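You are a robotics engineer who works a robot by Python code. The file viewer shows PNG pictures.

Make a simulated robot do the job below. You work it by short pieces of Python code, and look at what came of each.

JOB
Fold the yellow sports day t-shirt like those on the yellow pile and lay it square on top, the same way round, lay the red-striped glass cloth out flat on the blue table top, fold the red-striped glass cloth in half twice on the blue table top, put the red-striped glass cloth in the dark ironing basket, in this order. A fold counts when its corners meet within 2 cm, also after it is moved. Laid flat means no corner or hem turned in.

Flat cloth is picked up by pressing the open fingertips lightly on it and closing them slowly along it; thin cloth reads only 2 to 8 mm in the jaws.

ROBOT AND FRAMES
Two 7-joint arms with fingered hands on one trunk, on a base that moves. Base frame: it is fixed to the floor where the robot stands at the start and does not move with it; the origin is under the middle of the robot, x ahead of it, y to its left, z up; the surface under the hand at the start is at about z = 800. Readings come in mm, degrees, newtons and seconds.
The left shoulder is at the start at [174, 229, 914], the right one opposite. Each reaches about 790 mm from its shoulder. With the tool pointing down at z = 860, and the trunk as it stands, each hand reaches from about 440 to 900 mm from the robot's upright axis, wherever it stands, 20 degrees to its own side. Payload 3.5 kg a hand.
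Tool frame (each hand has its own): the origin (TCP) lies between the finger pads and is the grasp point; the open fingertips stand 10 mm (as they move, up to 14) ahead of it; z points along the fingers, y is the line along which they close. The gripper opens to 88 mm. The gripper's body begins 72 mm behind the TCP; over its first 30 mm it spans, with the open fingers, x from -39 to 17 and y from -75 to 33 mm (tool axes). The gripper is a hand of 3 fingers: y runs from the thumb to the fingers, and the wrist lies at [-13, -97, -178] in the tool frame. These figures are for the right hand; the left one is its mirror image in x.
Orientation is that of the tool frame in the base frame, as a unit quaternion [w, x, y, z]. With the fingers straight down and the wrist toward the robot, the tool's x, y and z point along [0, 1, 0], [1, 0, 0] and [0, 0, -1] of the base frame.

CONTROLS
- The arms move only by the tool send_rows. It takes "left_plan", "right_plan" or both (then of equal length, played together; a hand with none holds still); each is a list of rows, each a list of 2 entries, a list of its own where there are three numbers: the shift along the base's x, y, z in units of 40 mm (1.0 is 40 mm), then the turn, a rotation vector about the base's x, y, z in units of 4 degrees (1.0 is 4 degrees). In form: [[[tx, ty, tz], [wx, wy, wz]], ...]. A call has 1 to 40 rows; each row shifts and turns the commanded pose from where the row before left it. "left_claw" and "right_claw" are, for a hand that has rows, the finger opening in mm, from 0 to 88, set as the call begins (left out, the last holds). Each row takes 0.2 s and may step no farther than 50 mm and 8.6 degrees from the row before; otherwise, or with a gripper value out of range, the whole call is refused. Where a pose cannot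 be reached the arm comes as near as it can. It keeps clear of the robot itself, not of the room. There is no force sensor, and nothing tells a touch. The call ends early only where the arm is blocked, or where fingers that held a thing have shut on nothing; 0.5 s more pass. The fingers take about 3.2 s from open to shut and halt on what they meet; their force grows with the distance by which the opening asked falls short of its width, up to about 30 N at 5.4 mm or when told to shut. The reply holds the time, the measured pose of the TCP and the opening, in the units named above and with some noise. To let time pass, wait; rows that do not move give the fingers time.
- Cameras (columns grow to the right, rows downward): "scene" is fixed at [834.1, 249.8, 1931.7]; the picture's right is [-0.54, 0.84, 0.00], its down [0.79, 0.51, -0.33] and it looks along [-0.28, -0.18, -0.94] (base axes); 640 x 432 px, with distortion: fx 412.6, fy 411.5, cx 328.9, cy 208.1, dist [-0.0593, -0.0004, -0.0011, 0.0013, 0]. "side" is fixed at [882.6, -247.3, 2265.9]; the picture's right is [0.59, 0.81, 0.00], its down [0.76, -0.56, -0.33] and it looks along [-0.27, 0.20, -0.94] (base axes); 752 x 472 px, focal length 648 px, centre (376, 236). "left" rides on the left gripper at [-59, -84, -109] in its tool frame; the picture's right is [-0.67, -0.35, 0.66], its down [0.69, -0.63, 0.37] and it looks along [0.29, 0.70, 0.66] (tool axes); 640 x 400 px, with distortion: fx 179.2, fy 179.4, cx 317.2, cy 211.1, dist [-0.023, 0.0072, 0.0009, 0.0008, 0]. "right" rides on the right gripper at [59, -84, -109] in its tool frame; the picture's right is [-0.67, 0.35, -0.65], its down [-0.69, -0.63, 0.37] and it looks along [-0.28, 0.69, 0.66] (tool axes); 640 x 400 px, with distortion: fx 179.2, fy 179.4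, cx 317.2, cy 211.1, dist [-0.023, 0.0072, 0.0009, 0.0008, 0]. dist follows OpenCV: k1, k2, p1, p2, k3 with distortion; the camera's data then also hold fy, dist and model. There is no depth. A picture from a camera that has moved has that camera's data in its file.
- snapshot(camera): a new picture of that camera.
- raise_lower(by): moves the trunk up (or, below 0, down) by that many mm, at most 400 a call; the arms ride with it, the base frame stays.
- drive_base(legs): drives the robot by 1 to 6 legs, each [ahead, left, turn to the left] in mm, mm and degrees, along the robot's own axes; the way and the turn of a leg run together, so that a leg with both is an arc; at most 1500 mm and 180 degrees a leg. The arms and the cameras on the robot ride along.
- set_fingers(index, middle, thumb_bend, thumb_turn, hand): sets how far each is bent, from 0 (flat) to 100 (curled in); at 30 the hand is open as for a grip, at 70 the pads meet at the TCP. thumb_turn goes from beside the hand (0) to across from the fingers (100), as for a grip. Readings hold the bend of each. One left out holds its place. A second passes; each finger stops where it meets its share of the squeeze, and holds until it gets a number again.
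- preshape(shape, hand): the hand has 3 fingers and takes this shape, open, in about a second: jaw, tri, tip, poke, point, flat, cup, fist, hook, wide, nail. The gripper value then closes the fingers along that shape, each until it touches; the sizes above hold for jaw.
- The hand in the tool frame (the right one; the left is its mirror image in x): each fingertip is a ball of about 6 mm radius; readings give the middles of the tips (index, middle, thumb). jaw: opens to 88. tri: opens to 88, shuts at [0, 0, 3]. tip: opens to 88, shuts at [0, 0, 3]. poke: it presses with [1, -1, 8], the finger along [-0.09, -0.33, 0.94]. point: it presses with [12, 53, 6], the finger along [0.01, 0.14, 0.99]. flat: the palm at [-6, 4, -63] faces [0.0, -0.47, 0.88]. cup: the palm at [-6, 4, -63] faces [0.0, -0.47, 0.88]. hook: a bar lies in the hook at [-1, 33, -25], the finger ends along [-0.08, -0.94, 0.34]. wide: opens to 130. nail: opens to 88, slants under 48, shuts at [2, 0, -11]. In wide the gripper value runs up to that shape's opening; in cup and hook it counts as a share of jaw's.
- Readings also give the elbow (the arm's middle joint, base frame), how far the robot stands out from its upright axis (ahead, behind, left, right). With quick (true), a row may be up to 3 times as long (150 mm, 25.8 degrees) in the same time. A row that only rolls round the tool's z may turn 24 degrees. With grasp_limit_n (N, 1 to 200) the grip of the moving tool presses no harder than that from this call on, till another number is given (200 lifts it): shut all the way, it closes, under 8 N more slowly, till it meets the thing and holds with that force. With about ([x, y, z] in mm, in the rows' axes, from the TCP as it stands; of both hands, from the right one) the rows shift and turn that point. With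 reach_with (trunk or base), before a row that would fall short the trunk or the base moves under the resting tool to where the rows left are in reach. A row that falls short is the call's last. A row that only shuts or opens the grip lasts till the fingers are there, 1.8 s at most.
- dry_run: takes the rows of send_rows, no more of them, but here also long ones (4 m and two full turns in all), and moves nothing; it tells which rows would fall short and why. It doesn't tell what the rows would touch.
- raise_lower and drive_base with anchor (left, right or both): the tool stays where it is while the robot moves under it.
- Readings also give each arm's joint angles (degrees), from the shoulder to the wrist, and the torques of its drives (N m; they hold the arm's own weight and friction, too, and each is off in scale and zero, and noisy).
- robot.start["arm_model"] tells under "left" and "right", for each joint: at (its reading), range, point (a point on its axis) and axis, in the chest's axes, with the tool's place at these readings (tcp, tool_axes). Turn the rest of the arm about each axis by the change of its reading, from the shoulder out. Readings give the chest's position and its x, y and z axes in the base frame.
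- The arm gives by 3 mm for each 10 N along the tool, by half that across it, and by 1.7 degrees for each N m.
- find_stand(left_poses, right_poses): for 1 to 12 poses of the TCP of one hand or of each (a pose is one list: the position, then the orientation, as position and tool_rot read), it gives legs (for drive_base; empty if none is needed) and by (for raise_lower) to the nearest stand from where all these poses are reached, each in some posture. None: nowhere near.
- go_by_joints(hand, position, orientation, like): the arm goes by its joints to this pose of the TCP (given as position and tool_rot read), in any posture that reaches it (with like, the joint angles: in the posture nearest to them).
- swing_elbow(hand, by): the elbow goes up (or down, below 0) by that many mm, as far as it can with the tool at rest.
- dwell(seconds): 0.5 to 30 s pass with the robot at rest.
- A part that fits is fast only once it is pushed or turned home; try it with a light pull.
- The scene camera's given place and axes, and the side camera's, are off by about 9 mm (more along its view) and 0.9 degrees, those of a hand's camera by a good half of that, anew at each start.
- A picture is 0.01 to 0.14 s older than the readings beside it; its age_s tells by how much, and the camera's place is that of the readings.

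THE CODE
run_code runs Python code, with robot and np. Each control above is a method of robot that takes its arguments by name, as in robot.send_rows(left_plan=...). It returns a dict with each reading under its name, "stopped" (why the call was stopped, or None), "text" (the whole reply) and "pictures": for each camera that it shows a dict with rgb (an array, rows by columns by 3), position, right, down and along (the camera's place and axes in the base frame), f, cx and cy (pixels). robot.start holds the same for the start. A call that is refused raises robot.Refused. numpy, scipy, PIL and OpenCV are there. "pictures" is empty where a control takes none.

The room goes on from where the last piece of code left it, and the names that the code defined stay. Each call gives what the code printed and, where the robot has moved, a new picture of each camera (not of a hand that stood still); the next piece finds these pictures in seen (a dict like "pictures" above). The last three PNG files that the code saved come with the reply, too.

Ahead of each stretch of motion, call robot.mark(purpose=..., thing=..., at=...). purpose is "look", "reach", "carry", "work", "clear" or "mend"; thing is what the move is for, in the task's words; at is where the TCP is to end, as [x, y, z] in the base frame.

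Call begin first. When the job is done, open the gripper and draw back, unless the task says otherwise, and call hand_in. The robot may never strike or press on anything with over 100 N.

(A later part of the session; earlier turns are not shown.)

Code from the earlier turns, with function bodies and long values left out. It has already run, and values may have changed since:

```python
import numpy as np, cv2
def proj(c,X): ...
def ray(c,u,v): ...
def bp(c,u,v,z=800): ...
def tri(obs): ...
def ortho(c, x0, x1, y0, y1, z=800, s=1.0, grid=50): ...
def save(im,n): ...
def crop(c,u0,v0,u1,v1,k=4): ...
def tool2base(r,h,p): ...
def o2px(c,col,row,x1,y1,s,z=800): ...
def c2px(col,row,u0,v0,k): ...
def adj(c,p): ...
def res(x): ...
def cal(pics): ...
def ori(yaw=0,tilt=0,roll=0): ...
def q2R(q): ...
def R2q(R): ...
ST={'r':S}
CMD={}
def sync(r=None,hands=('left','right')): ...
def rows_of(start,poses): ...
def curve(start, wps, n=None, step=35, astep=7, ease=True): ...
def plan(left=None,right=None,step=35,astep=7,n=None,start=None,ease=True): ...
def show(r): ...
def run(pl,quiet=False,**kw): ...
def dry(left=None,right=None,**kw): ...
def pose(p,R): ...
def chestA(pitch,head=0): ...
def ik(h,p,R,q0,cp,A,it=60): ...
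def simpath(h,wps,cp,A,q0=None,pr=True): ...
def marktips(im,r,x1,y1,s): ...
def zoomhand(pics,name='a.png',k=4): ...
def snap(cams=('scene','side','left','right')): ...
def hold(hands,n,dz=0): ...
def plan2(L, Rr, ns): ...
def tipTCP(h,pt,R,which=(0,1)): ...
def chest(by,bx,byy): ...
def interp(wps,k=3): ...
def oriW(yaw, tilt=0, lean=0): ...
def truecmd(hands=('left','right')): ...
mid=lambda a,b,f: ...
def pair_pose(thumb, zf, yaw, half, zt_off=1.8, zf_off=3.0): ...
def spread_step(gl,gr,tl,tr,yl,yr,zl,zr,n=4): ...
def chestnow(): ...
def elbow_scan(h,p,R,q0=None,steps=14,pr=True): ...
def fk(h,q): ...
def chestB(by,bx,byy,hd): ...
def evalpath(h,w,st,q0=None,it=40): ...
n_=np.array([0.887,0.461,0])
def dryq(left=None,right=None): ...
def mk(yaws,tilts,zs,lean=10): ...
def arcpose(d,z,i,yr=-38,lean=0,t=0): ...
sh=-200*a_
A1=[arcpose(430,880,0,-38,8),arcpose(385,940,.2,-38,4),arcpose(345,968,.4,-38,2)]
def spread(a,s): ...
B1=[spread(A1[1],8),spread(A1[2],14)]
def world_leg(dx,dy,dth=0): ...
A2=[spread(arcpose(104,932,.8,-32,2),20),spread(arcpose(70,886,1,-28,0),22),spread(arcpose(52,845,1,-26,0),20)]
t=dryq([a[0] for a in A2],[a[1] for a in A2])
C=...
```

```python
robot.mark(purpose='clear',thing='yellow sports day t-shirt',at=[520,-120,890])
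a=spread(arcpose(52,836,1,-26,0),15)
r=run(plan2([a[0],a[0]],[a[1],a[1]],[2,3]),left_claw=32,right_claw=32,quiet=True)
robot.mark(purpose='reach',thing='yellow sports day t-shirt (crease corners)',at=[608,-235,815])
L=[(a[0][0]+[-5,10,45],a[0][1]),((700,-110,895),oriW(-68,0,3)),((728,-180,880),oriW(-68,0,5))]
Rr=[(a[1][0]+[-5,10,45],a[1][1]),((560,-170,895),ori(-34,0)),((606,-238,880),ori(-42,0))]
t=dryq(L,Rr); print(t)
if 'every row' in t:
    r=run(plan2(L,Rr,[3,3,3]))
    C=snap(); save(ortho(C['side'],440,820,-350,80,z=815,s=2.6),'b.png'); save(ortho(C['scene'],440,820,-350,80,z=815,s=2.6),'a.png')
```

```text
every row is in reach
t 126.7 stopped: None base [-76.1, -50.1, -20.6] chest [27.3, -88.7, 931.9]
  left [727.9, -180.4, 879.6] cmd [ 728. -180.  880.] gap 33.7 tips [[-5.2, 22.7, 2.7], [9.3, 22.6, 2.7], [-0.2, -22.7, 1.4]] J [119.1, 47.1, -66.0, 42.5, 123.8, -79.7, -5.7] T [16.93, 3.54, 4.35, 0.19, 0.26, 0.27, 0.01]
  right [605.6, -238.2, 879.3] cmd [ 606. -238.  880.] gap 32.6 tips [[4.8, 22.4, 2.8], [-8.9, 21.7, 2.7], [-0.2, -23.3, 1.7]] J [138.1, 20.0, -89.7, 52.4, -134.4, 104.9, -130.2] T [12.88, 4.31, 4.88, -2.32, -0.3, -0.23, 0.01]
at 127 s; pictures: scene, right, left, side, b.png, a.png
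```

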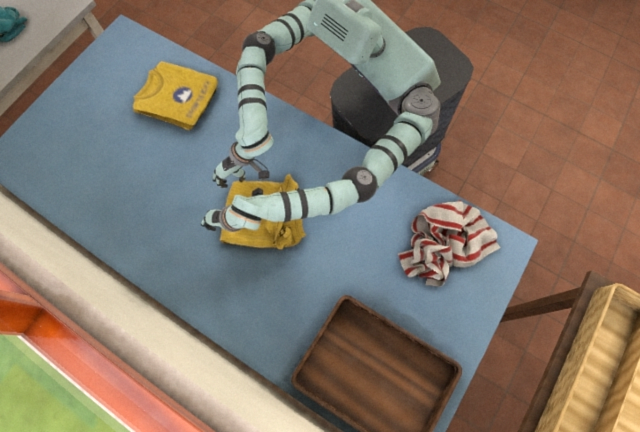

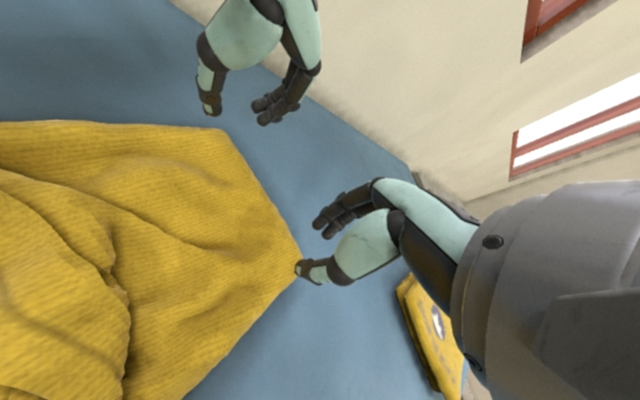

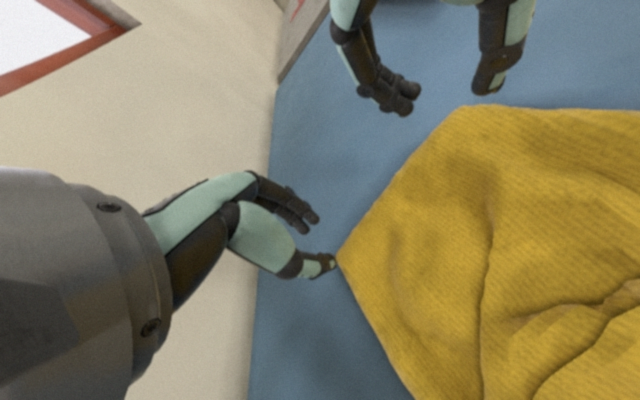

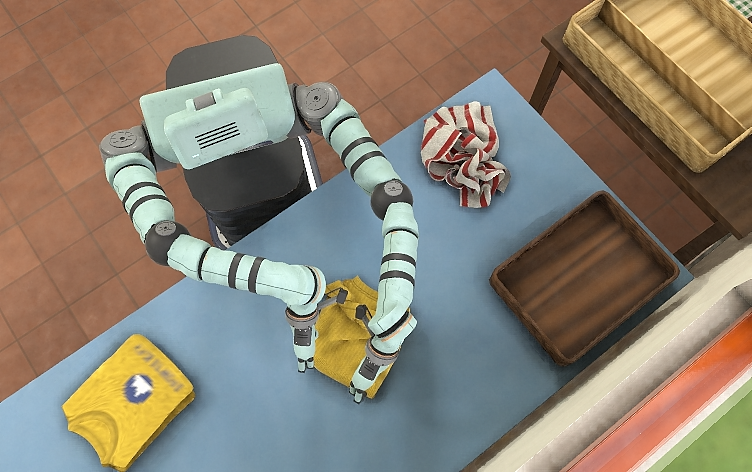

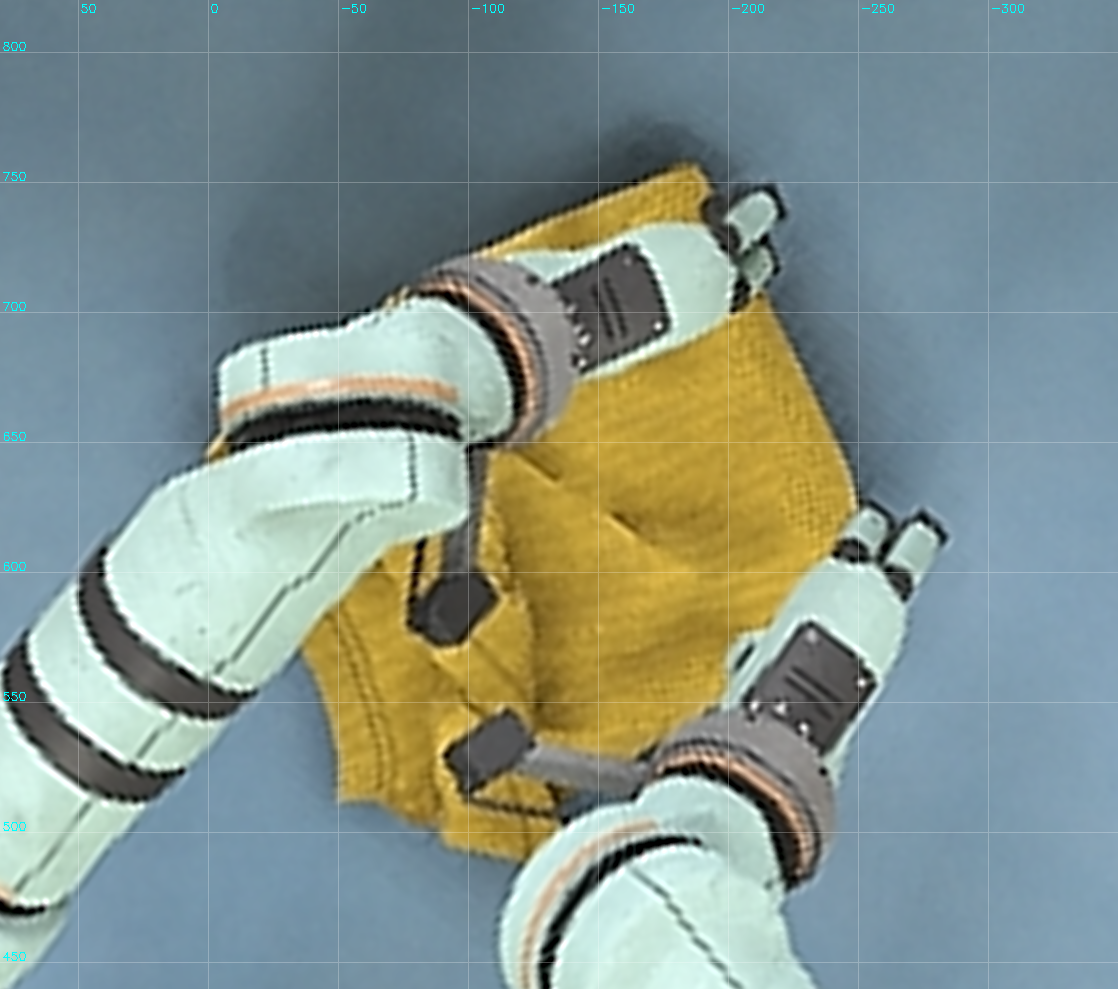

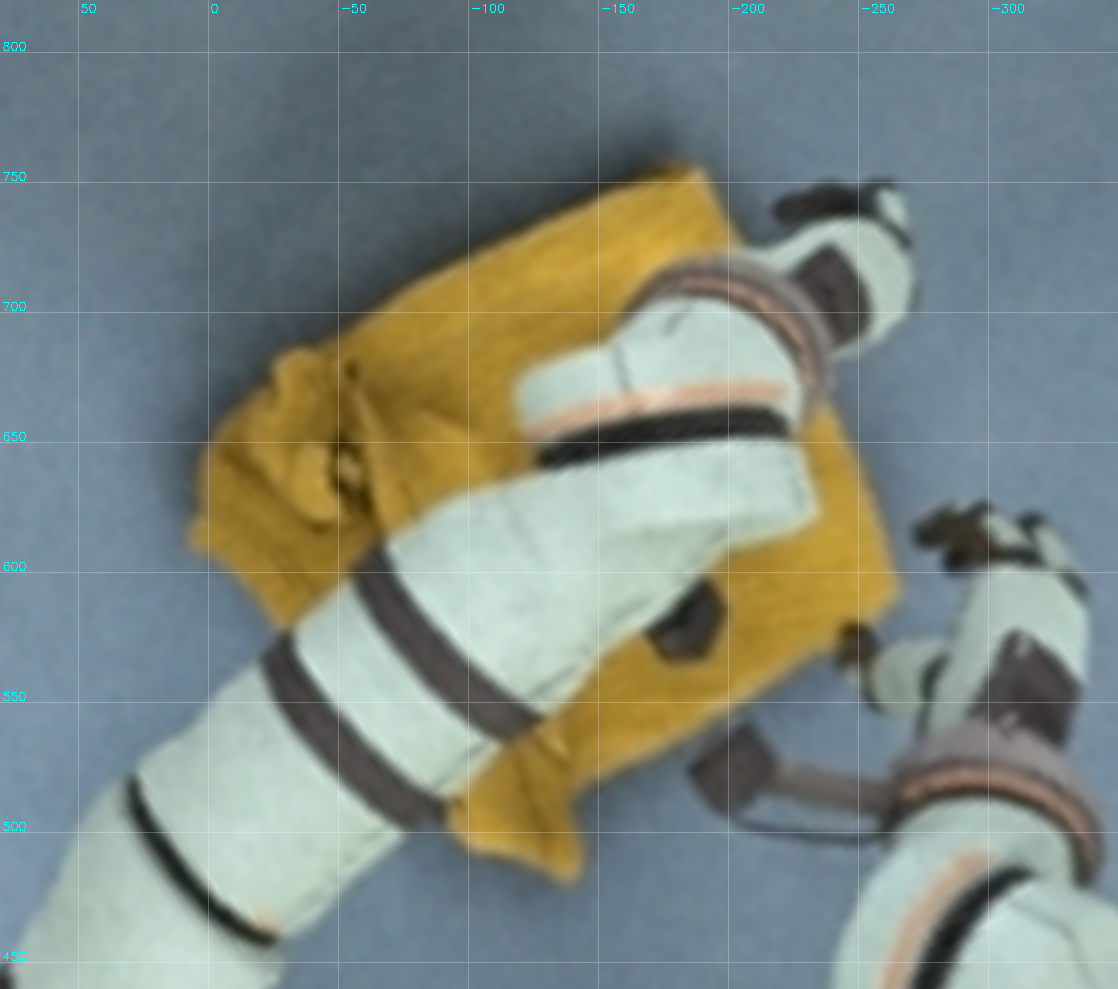

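```python
gL=np.array([733.5,-185,0.]); gR=np.array([609,-240,0.])
OL=oriW(-76,-9,3); OR=ori(-51,-9)
L=[(gL+[0,0,840],OL),(gL+[0,0,813.5],OL)]; Rr=[(gR+[0,0,840],OR),(gR+[0,0,813.5],OR)]
up=[((gL+[-25,50,930],oriW(-76,0,3)),(gR+[-25,50,930],ori(-51,0))),((gL+[-50,90,1085],oriW(-76,10,3)),(gR+[-50,90,1085],ori(-51,10)))]
t=dryq(L+[u[0] for u in up],Rr+[u[1] for u in up]); print(t)
if 'every row' in t:
    r=run(plan2(L,Rr,[4,3]),left_claw=26,right_claw=26)
    C=snap(); zoomhand(C)
```

```text
left hand would fall short: row 1, 2 (row 1: the arm is stretched; short by 19.0 mm and 6.0 degrees; another posture of the arm reaches the last pose; | right hand would fall short: row 3, 4 (row 3: the arm would meet the robot's body; short by 40.0 mm and 3.0 degrees; no clear posture reaches the last
at 127 s; pictures: scene, side
```

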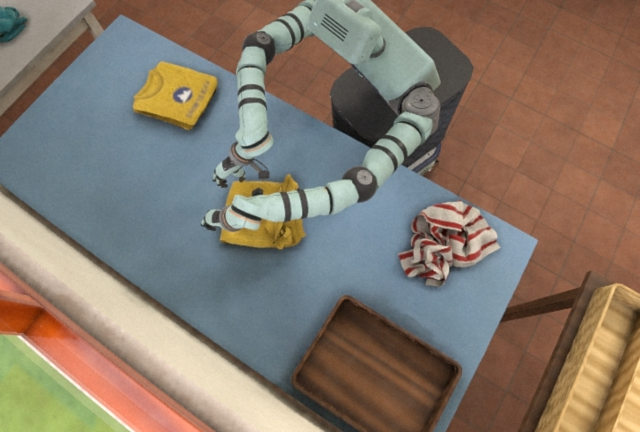

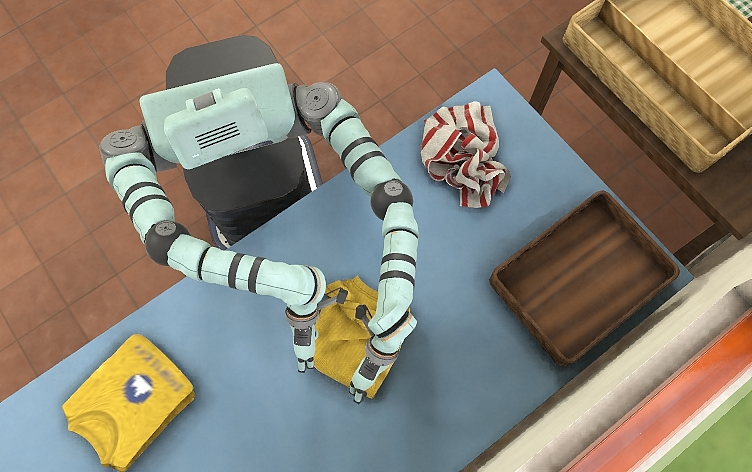

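```python
def shifted(W,d): return [(np.array(p)-np.r_[d,0],R) for p,R in W]
upL=[(gL+[-10,10,930],oriW(-76,0,3)),(gL+[-30,0,1085],oriW(-76,12,3))]; upR=[(gR+[-10,10,930],ori(-48,0)),(gR+[-30,0,1085],ori(-45,12))]
b_=np.array([0.233,-0.972,0]); m_=np.array([0.972,0.233,0]); pc=np.array([421,-505,0.])
def pilepose(d,z,t,half=70): return (pc+b_*d+m_*half+[0,0,z],ori(-90,t)),(pc+b_*d-m_*half+[0,0,z],ori(-56,t))
PP=[pilepose(245,1095,12),pilepose(135,975,6),pilepose(20,858,0)]
for d1 in [(60,0),(60,-30)]:
    print(d1,dryq(shifted(L+upL,d1),shifted(Rr+upR,d1)))
for d2 in [(-20,-330),(-20,-400),(-60,-400),(-60,-460),(-100,-430)]:
    print(d2,dryq(shifted(upL[-1:],(60,0))+shifted([p[0] for p in PP],d2),shifted(upR[-1:],(60,0))+shifted([p[1] for p in PP],d2)))
```

```text
(60, 0) every row is in reach
(60, -30) every row is in reach
(-20, -330) left hand would fall short: row 2, 3 (row 2: the arm is stretched; short by 120.0 mm and 8.0 degrees; another posture of the arm reaches the last pose
(-20, -400) left hand would fall short: row 2 (row 2: the arm is stretched; short by 27.0 mm and 2.0 degrees; another posture of the arm reaches the last pose; wi
(-60, -400) left hand would fall short: row 2, 3 (row 2: the arm is stretched; short by 80.0 mm and 8.0 degrees; another posture of the arm reaches the last pose;
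(-60, -460) left hand would fall short: row 2 (row 2: the arm is stretched; short by 23.0 mm and 4.0 degrees; another posture of the arm reaches the last pose; wi | right hand would fall short: row 4 (row 4: the arm would meet the robot's body; short by 6.0 mm and 0.0 degrees; the last pose is in reach with the tr
(-100, -430) left hand would fall short: row 2, 3 (row 2: the arm is stretched; short by 75.0 mm and 10.0 degrees; another posture of the arm reaches the last pose
at 127 s; pictures: scene, side
```

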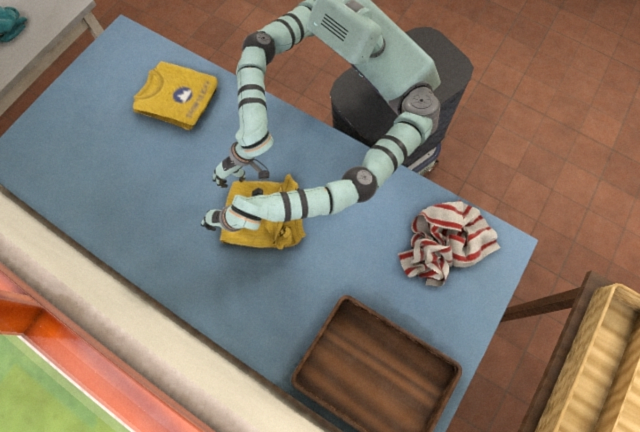

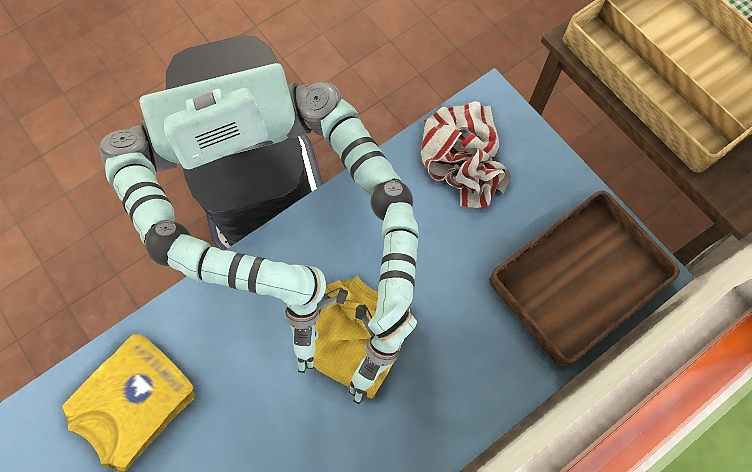

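```python
r=robot.drive_base(legs=[world_leg(60,-30)],anchor='both'); sync(r); truecmd()
t=dryq(L+upL,Rr+upR); print(t)
if 'every row' in t:
    r=run(plan2(L,Rr,[4,3]),left_claw=26,right_claw=26)
    C=snap(); zoomhand(C)
```

```text
left true cmd [ 727.2 -179.5  879.2] mine [ 727.1 -179.7  879. ]
right true cmd [ 606.5 -238.3  878.7] mine [ 606.  -238.2  879.2]
every row is in reach
t 131.0 stopped: None base [-14.2, -79.4, -20.1] chest [86.4, -117.7, 933.0]
  left [732.4, -185.4, 814.8] cmd [ 733.5 -185.   813.5] gap 23.7 tips [[-5.0, 17.5, 2.9], [8.9, 18.4, 3.3], [0.2, -19.7, 3.4]] J [113.2, 54.3, -69.9, 61.9, 125.4, -82.8, -0.3] T [14.13, 3.41, 4.3, -0.27, 0.15, 0.02, -0.02]
  right [608.0, -240.4, 814.5] cmd [ 609.  -240.   813.5] gap 27.4 tips [[5.3, 19.2, 3.3], [-9.1, 19.3, 2.8], [0.3, -19.4, 1.8]] J [133.0, 23.2, -88.0, 67.8, -133.5, 111.4, -113.7] T [11.64, 3.33, 5.58, -1.74, -0.12, -0.11, -0.09]
at 131 s; pictures: scene, right, left, side, a.png
```

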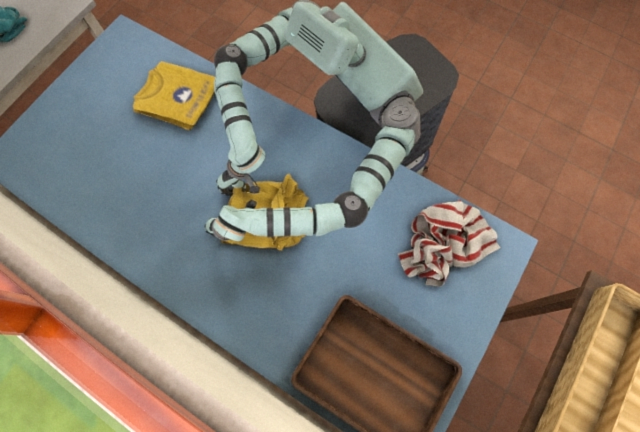

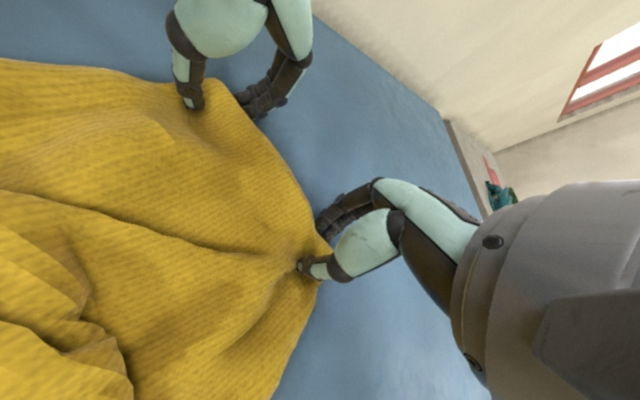

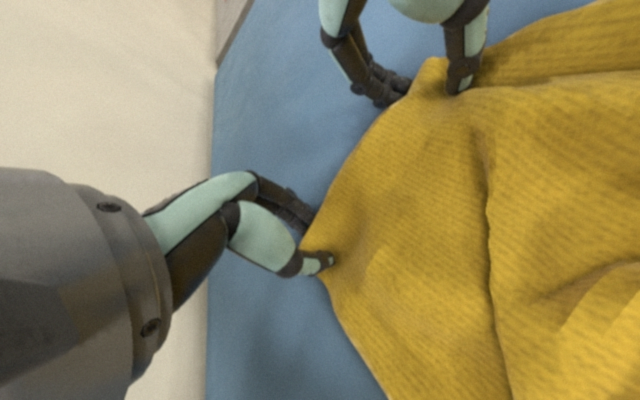

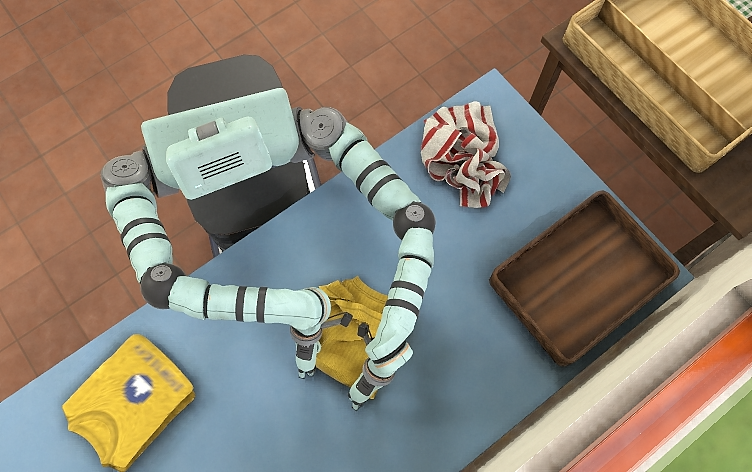

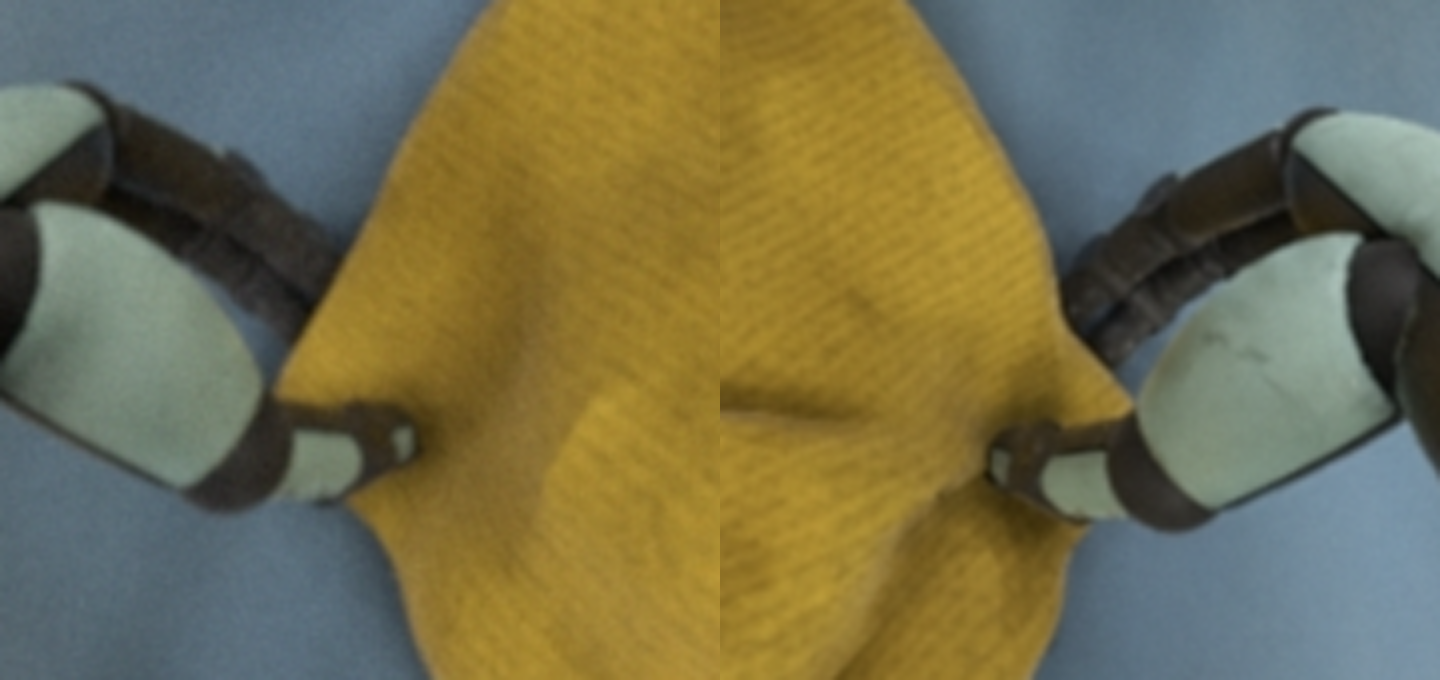

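```python
r=run(hold(['left','right'],7,-0.3),left_claw=0,right_claw=0)
robot.mark(purpose='carry',thing='yellow sports day t-shirt (onto the yellow pile)',at=[358,-540,856])
r=run(plan2(upL[:1],upR[:1],[7]))
C=snap(); zoomhand(C)
```

```text
t 134.2 stopped: None base [-14.2, -79.4, -20.1] chest [86.1, -117.3, 933.0]
  left [732.7, -185.7, 814.8] cmd [ 733.5 -185.   813.2] gap 0.0 tips [[-5.4, -0.6, 2.5], [8.7, 0.2, 3.9], [-0.1, -14.1, 2.4]] J [113.2, 54.1, -69.9, 61.5, 125.5, -82.9, -0.4] T [13.93, 3.97, 3.89, -0.05, 0.0, 0.0, 0.01]
  right [608.5, -239.5, 816.2] cmd [ 609.  -240.   813.2] gap 0.0 tips [[4.4, 1.6, 2.7], [-8.8, 2.0, 4.1], [-1.6, -13.2, 3.1]] J [133.1, 23.0, -88.0, 67.4, -133.4, 111.5, -113.9] T [10.2, 3.66, 3.63, -1.05, 0.03, 0.36, -0.2]
t 137.0 stopped: None base [-14.2, -79.4, -20.1] chest [86.8, -117.4, 934.0]
  left [724.0, -175.7, 930.1] cmd [ 723.5 -175.   930. ] gap 0.0 tips [[-4.6, 0.2, 4.0], [8.7, 0.2, 3.9], [-0.4, -13.0, 2.3]] J [120.9, 60.1, -65.8, 63.4, 133.0, -87.4, 1.5] T [15.29, 3.81, 5.08, -0.46, -0.07, 0.25, -0.01]
  right [598.8, -230.3, 930.4] cmd [ 599. -230.  930.] gap 0.0 tips [[4.4, 1.6, 2.7], [-9.3, 2.7, 5.0], [-1.6, -13.2, 3.1]] J [146.8, 23.3, -89.7, 65.9, -134.1, 119.2, -123.1] T [11.76, 4.21, 5.31, -2.63, -0.27, -0.01, -0.06]
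at 138 s; pictures: scene, right, left, side, a.png
```

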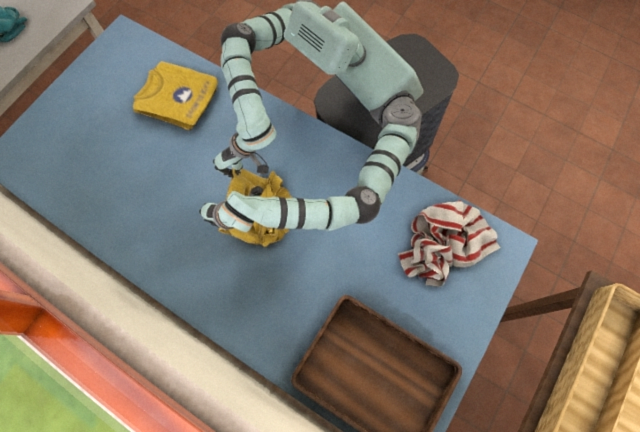

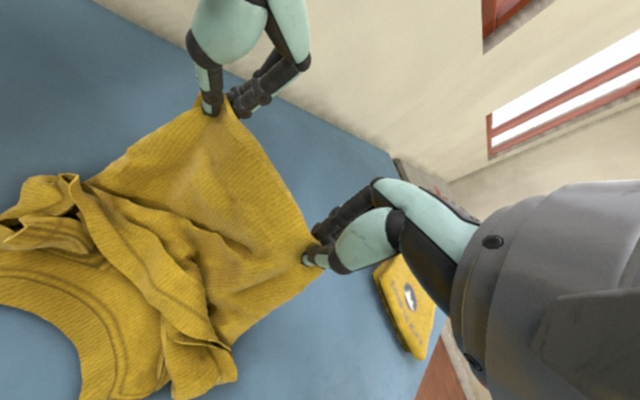

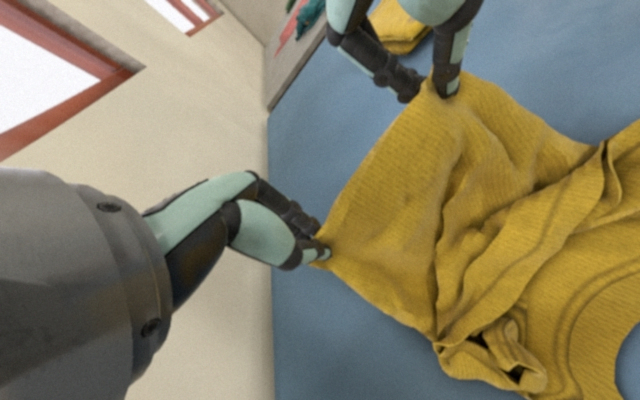

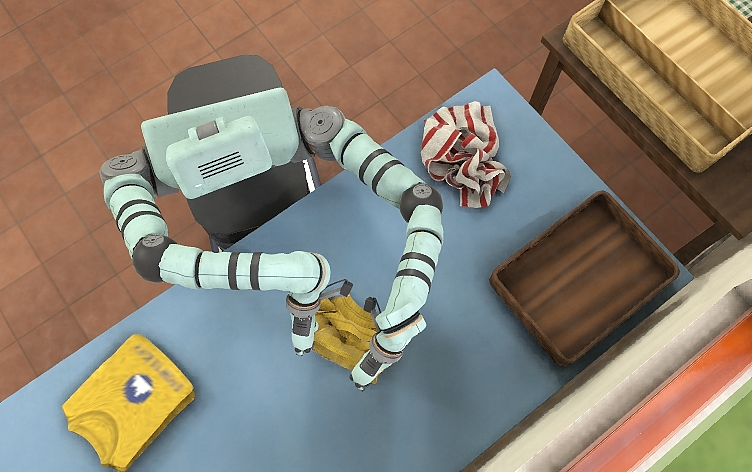

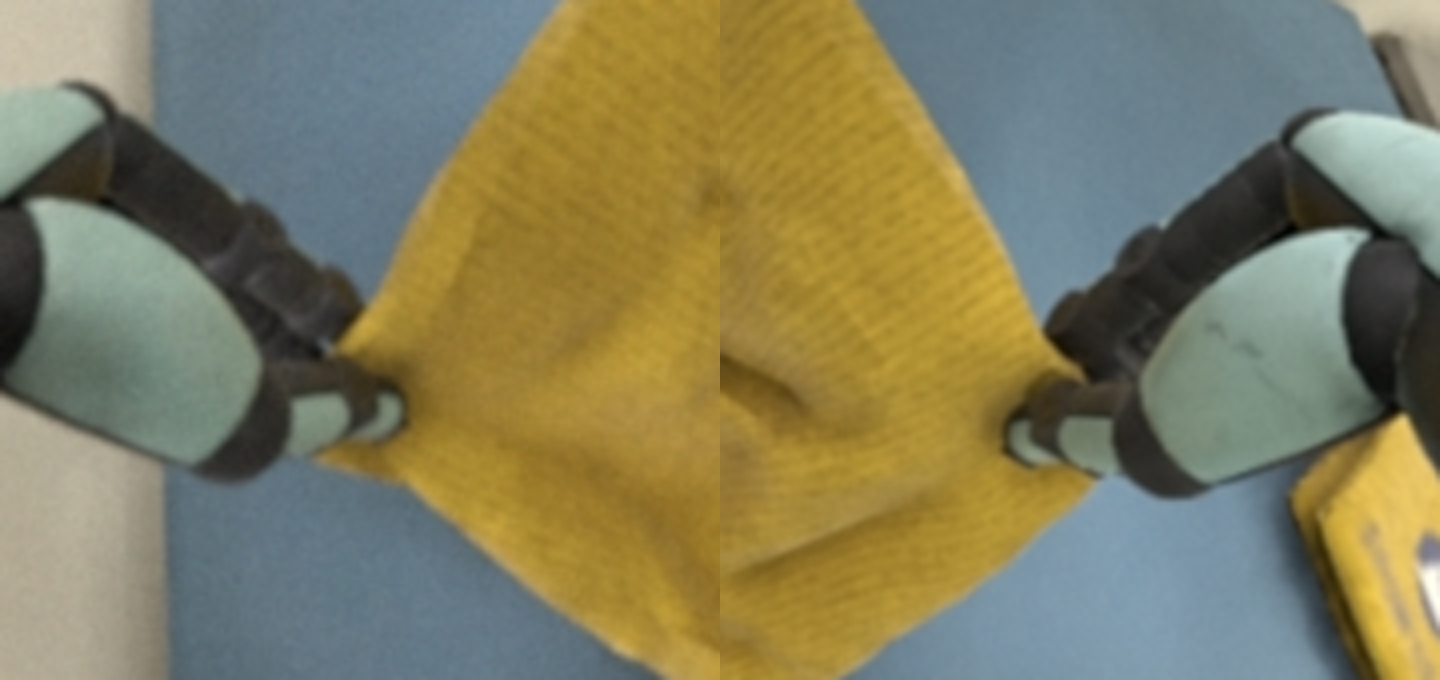

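```python
r=run(plan2([(upL[1][0]+[3,1,15],upL[1][1])],[(upR[1][0]+[-3,-1,15],upR[1][1])],[9]))
C=snap(); save(np.hstack([crop(C['left'],280,60,640,400,2),crop(C['right'],0,60,360,400,2)]),'a.png')
save(np.hstack([crop(C['scene'],170,110,310,260,5),crop(C['side'],270,270,410,420,5)]),'b.png')
```

```text
t 143.8 stopped: None base [-14.2, -79.4, -20.1] chest [86.0, -117.2, 934.1]
  left [706.5, -184.8, 1101.3] cmd [ 706.5 -184.  1100. ] gap 0.0 tips [[-6.0, 0.3, 1.9], [8.7, 0.2, 3.9], [-0.6, -13.3, 3.4]] J [136.8, 53.7, -58.6, 42.6, 140.4, -100.4, 3.3] T [14.4, 2.95, 3.15, -0.15, -0.35, 0.33, -0.09]
  right [575.9, -240.8, 1101.4] cmd [ 576. -241. 1100.] gap 0.0 tips [[4.8, 2.3, 3.0], [-8.2, 3.4, 5.0], [-1.3, -12.1, 2.6]] J [166.1, 22.6, -97.1, 52.8, -131.0, 123.2, -143.0] T [10.33, 5.04, 2.7, -3.92, -0.37, -0.01, -0.18]
at 145 s; pictures: scene, right, left, side, a.png, b.png
```

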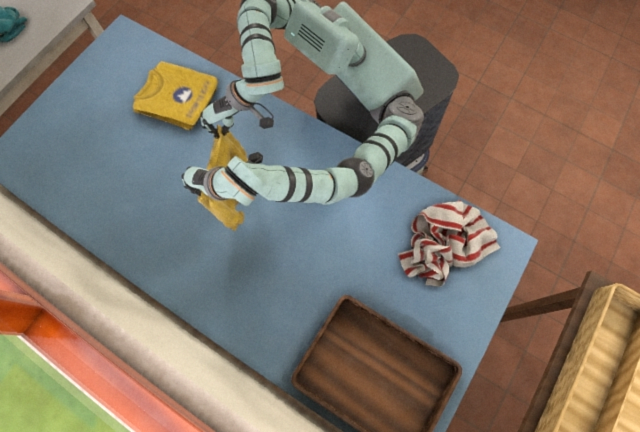

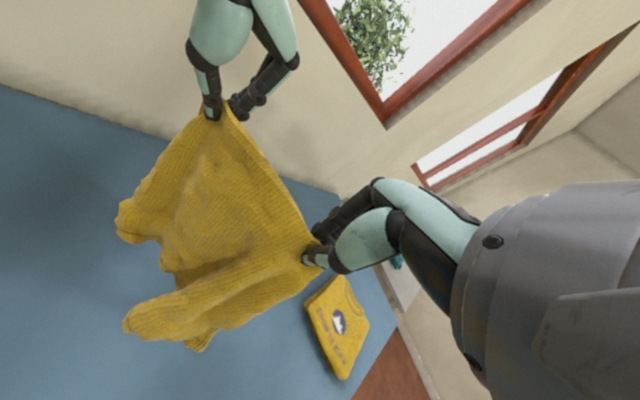

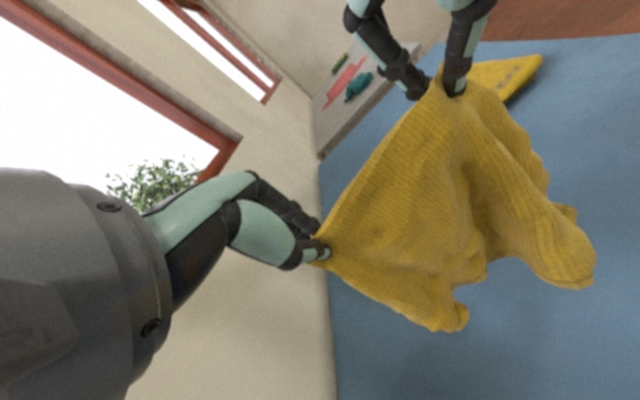

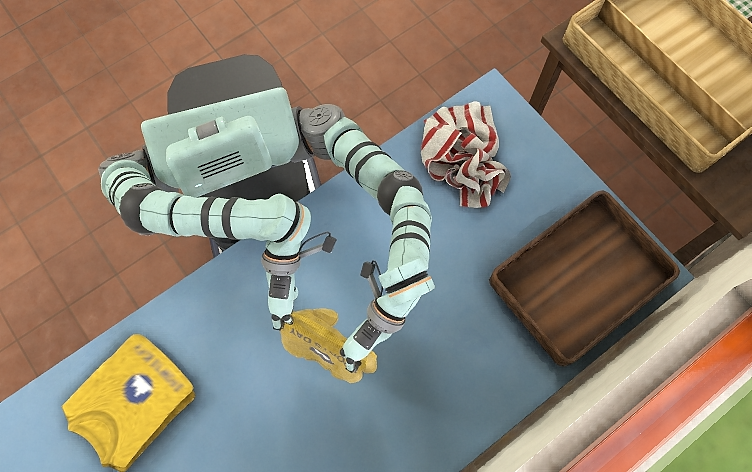

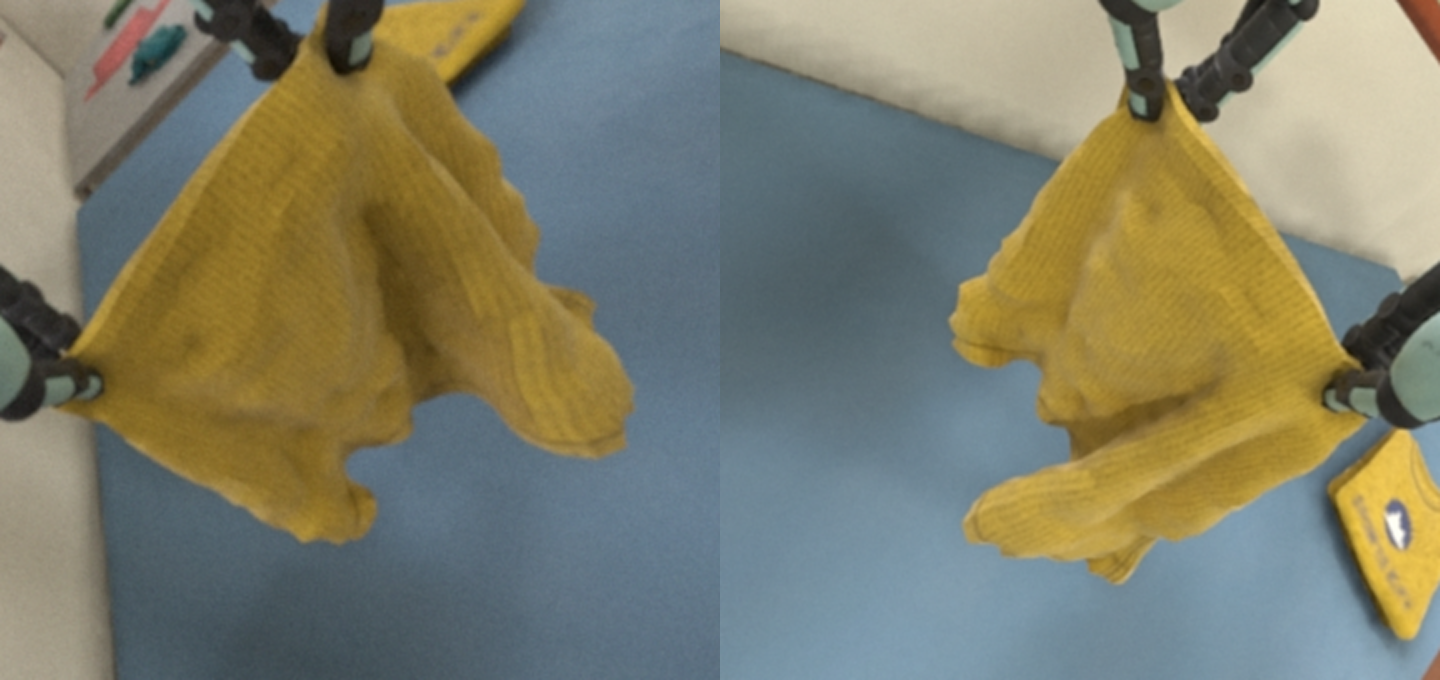

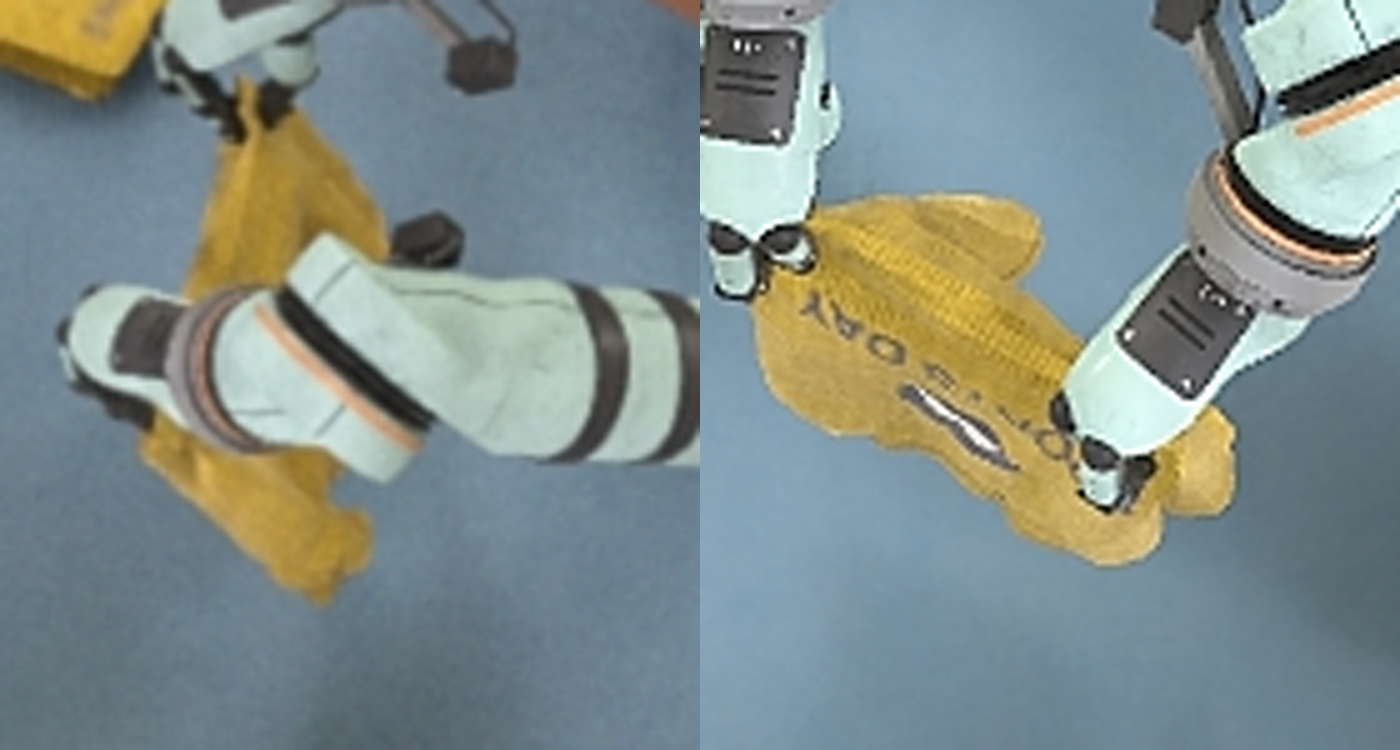

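```python
print('hem bulge',tri([(C['left'],590,280),(C['right'],127,325),(C['side'],*c2px(330,235,270,270,5))]))
print('hem far',tri([(C['left'],462,322),(C['right'],120,225),(C['side'],*c2px(515,490,270,270,5))]))
print('low far',tri([(C['scene'],*c2px(325,600,170,110,5)),(C['side'],*c2px(430,558,270,270,5))]))
print('near low',tri([(C['left'],572,212),(C['right'],200,348)]))
# stands at the pile, by the arm model
hl=np.linalg.norm((CMD['left'][0]-CMD['right'][0])[:2])/2; print(hl)
def pilepose(d,z,t,half=71): return (pc+b_*d+m_*half+[0,0,z],ori(-87,t)),(pc+b_*d-m_*half+[0,0,z],ori(-57,t))
PP=[pilepose(245,1100,15),pilepose(135,975,8),pilepose(20,858,0)]
for st in [(25,-60,-440,-31),(25,-90,-440,-31),(25,-90,-400,-31),(25,-120,-420,-31),(25,-120,-380,-40),(25,-80,-380,-40),(25,-140,-400,-40)]:
    eL,qL=evalpath('left',interp([p[0] for p in PP],2),st,it=80); eR,qR=evalpath('right',interp([p[1] for p in PP],2),st,it=80)
    print(st,eL,eR,qR.round(),evalpath('left',[PP[0][0]],st,it=80)[1].round())
```

```text
hem bulge (array([ 576.49704969, -153.12814027,  902.15312721]), [5.384153905200529, 1.114558921386028, 5.19952008068991])
hem far (array([ 703.95821254, -148.25828403,  863.64360894]), [14.68264065789892, 9.603463185932968, 7.069761307735492])
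low far (array([ 701.05203381, -191.604214  ,  757.93959116]), [0.8173368648366272, 0.8173368648366467])
near low (array([ 526.27542666, -227.68027256,  866.39019269]), [0.03272516163420448, 0.032725161634250544])
71.20261582273505
(25, -60, -440, -31) [0, 0, 0, 0, 0] [0, 0, 0, 0, 0] [ 158.   15.  -89.   98. -118.  118.  -83.] [ 129.   50.  -41.   62.  126. -100.   23.]
(25, -90, -440, -31) [0, 0, 0, 0, 0] [0, 0, 0, 0, 0] [ 157.   13.  -91.   92. -119.  116.  -87.] [ 129.   46.  -38.   51.  125. -103.   17.]
(25, -90, -400, -31) [0, 0, 0, 0, 0] [0, 0, 0, 0, 0] [ 155.   20.  -92.   98. -120.  114.  -87.] [ 134.   38.  -36.   38.  119. -102.   12.]
(25, -120, -420, -31) [0, 0, 0, 0, 0] [0, 0, 0, 0, 0] [ 156.   14.  -94.   87. -119.  113.  -91.] [ 136.   37.  -33.   28.  118. -105.    4.]
(25, -120, -380, -40) [0, 0, 0, 0, 0] [0, 0, 0, 0, 0] [ 155.    9.  -92.   80. -120.  109.  -97.] [ 131.   49.  -37.   39.  120. -104.   11.]
(25, -80, -380, -40) [0, 0, 0, 0, 0] [0, 0, 0, 0, 0] [ 156.   13.  -90.   92. -120.  111.  -91.] [ 129.   54.  -42.   55.  124. -101.   21.]
(25, -140, -400, -40) [0, 0, 0, 0, 0] [0, 0, 0, 0, 0] [ 156.    3.  -93.   71. -119.  109. -101.] [ 132.   49.  -35.   34.  121. -107.    7.]
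at 145 s; pictures: none, as the robot has not moved
```

```python
for px,z in [((97,33),0),((86,3),750),((0,97),750),((122,15),800),((0,138),800),((108,28),800)]: print(px,z,bp(C['scene'],*px,z).round())
st1=(25,-45,-505,-28); st2=(25,-68,-408,-28)
P1=[pilepose(315,1095,15),pilepose(245,1025,12),pilepose(170,955,8)]; P2=[pilepose(70,955,8),pilepose(40,900,4),pilepose(20,858,0)]
for st,PPx in ((st1,P1),(st2,P2)):
    for i,h in enumerate(('left','right')):
        for p in PPx:
            e,q=evalpath(h,[p[i]],st,it=100); print(h,p[i][0].round(),e,q.round())
```

```text
(97, 33) 0 [   85. -1960.     0.]
(86, 3) 750 [  289. -1257.   750.]
(0, 97) 750 [  774. -1219.   750.]
(122, 15) 800 [  285. -1027.   800.]
(0, 138) 800 [  886. -1029.   800.]
(108, 28) 800 [  356. -1029.   800.]
left [ 563. -795. 1095.] [0] [ 129.   42.  -37.   57.  122. -102.   21.]
left [ 547. -727. 1025.] [0] [118.  61. -44.  85. 129. -91.  26.]
left [ 530. -654.  955.] [0] [109.  78. -47. 105. 132. -82.  22.]
right [ 425. -828. 1095.] [0] [ 170.   48.  -98.   88. -135.  128. -133.]
right [ 409. -760. 1025.] [0] [ 169.   42.  -97.   98. -128.  127. -116.]
right [ 392. -687.  955.] [0] [ 165.   32.  -93.  102. -123.  126. -100.]
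left [ 506. -556.  955.] [0] [109.  78. -47. 105. 132. -82.  22.]
left [ 499. -527.  900.] [0] [104.  85. -51. 113. 130. -76.  19.]
left [ 495. -508.  858.] [0] [101.  88. -55. 117. 127. -73.  18.]
right [ 368. -590.  955.] [0] [ 165.   32.  -93.  102. -123.  126. -100.]
right [ 361. -560.  900.] [0] [ 160.   27.  -91.  104. -121.  121.  -89.]
right [ 357. -541.  858.] [0] [ 155.   23.  -91.  105. -120.  117.  -82.]
at 145 s; pictures: none, as the robot has not moved
```

```python
def leg_to(x,y,hd):
    bx,by,bh=ST['r']['robot x, y, heading']; dth=hd-bh
    a=np.radians(bh+dth*0.3); c,s=np.cos(a),np.sin(a); dx,dy=x-bx,y-by
    return [float(c*dx+s*dy),float(-s*dx+c*dy),float(dth)]
r=robot.drive_base(legs=[leg_to(-45,-505,-28)]); sync(r); show(r); truecmd()
P1=[pilepose(315,1100,15),pilepose(245,1025,12),pilepose(170,955,8)]
P2=[pilepose(40,900,4),pilepose(20,858,0)]; sh=-100*b_
print(dryq([p[0] for p in P1]+[(p[0][0]-sh,p[0][1]) for p in P2],[p[1] for p in P1]+[(p[1][0]-sh,p[1][1]) for p in P2]))
C=snap(); save(np.hstack([crop(C['left'],280,60,640,400,2),crop(C['right'],0,60,360,400,2)]),'a.png')
```

```text
t 147.9 stopped: None base [-53.9, -507.6, -28.0] chest [38.8, -555.5, 934.0]
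  left [644.3, -707.3, 1101.2] cmd [ 644.3 -707.3 1101.2] gap 0.0 tips [[-6.0, 0.3, 1.9], [8.7, 0.2, 3.9], [-0.6, -13.3, 3.4]] J [136.9, 53.7, -58.6, 42.6, 140.3, -100.4, 3.3] T [14.4, 3.76, 3.33, 0.0, -0.26, 0.23, -0.05]
  right [506.9, -744.7, 1101.1] cmd [ 506.9 -744.7 1101.1] gap 0.0 tips [[4.8, 2.3, 3.0], [-8.2, 3.4, 5.0], [-1.3, -12.1, 2.6]] J [166.1, 22.7, -97.1, 53.0, -131.1, 123.2, -142.9] T [10.56, 4.82, 3.04, -3.89, -0.34, 0.08, -0.17]
left true cmd [ 643.8 -706.9 1100.9] mine [ 644.3 -707.3 1101.2]
right true cmd [ 507.1 -744.1 1101.2] mine [ 506.9 -744.7 1101.1]
every row is in reach
at 149 s; pictures: scene, right, left, side, a.png
```

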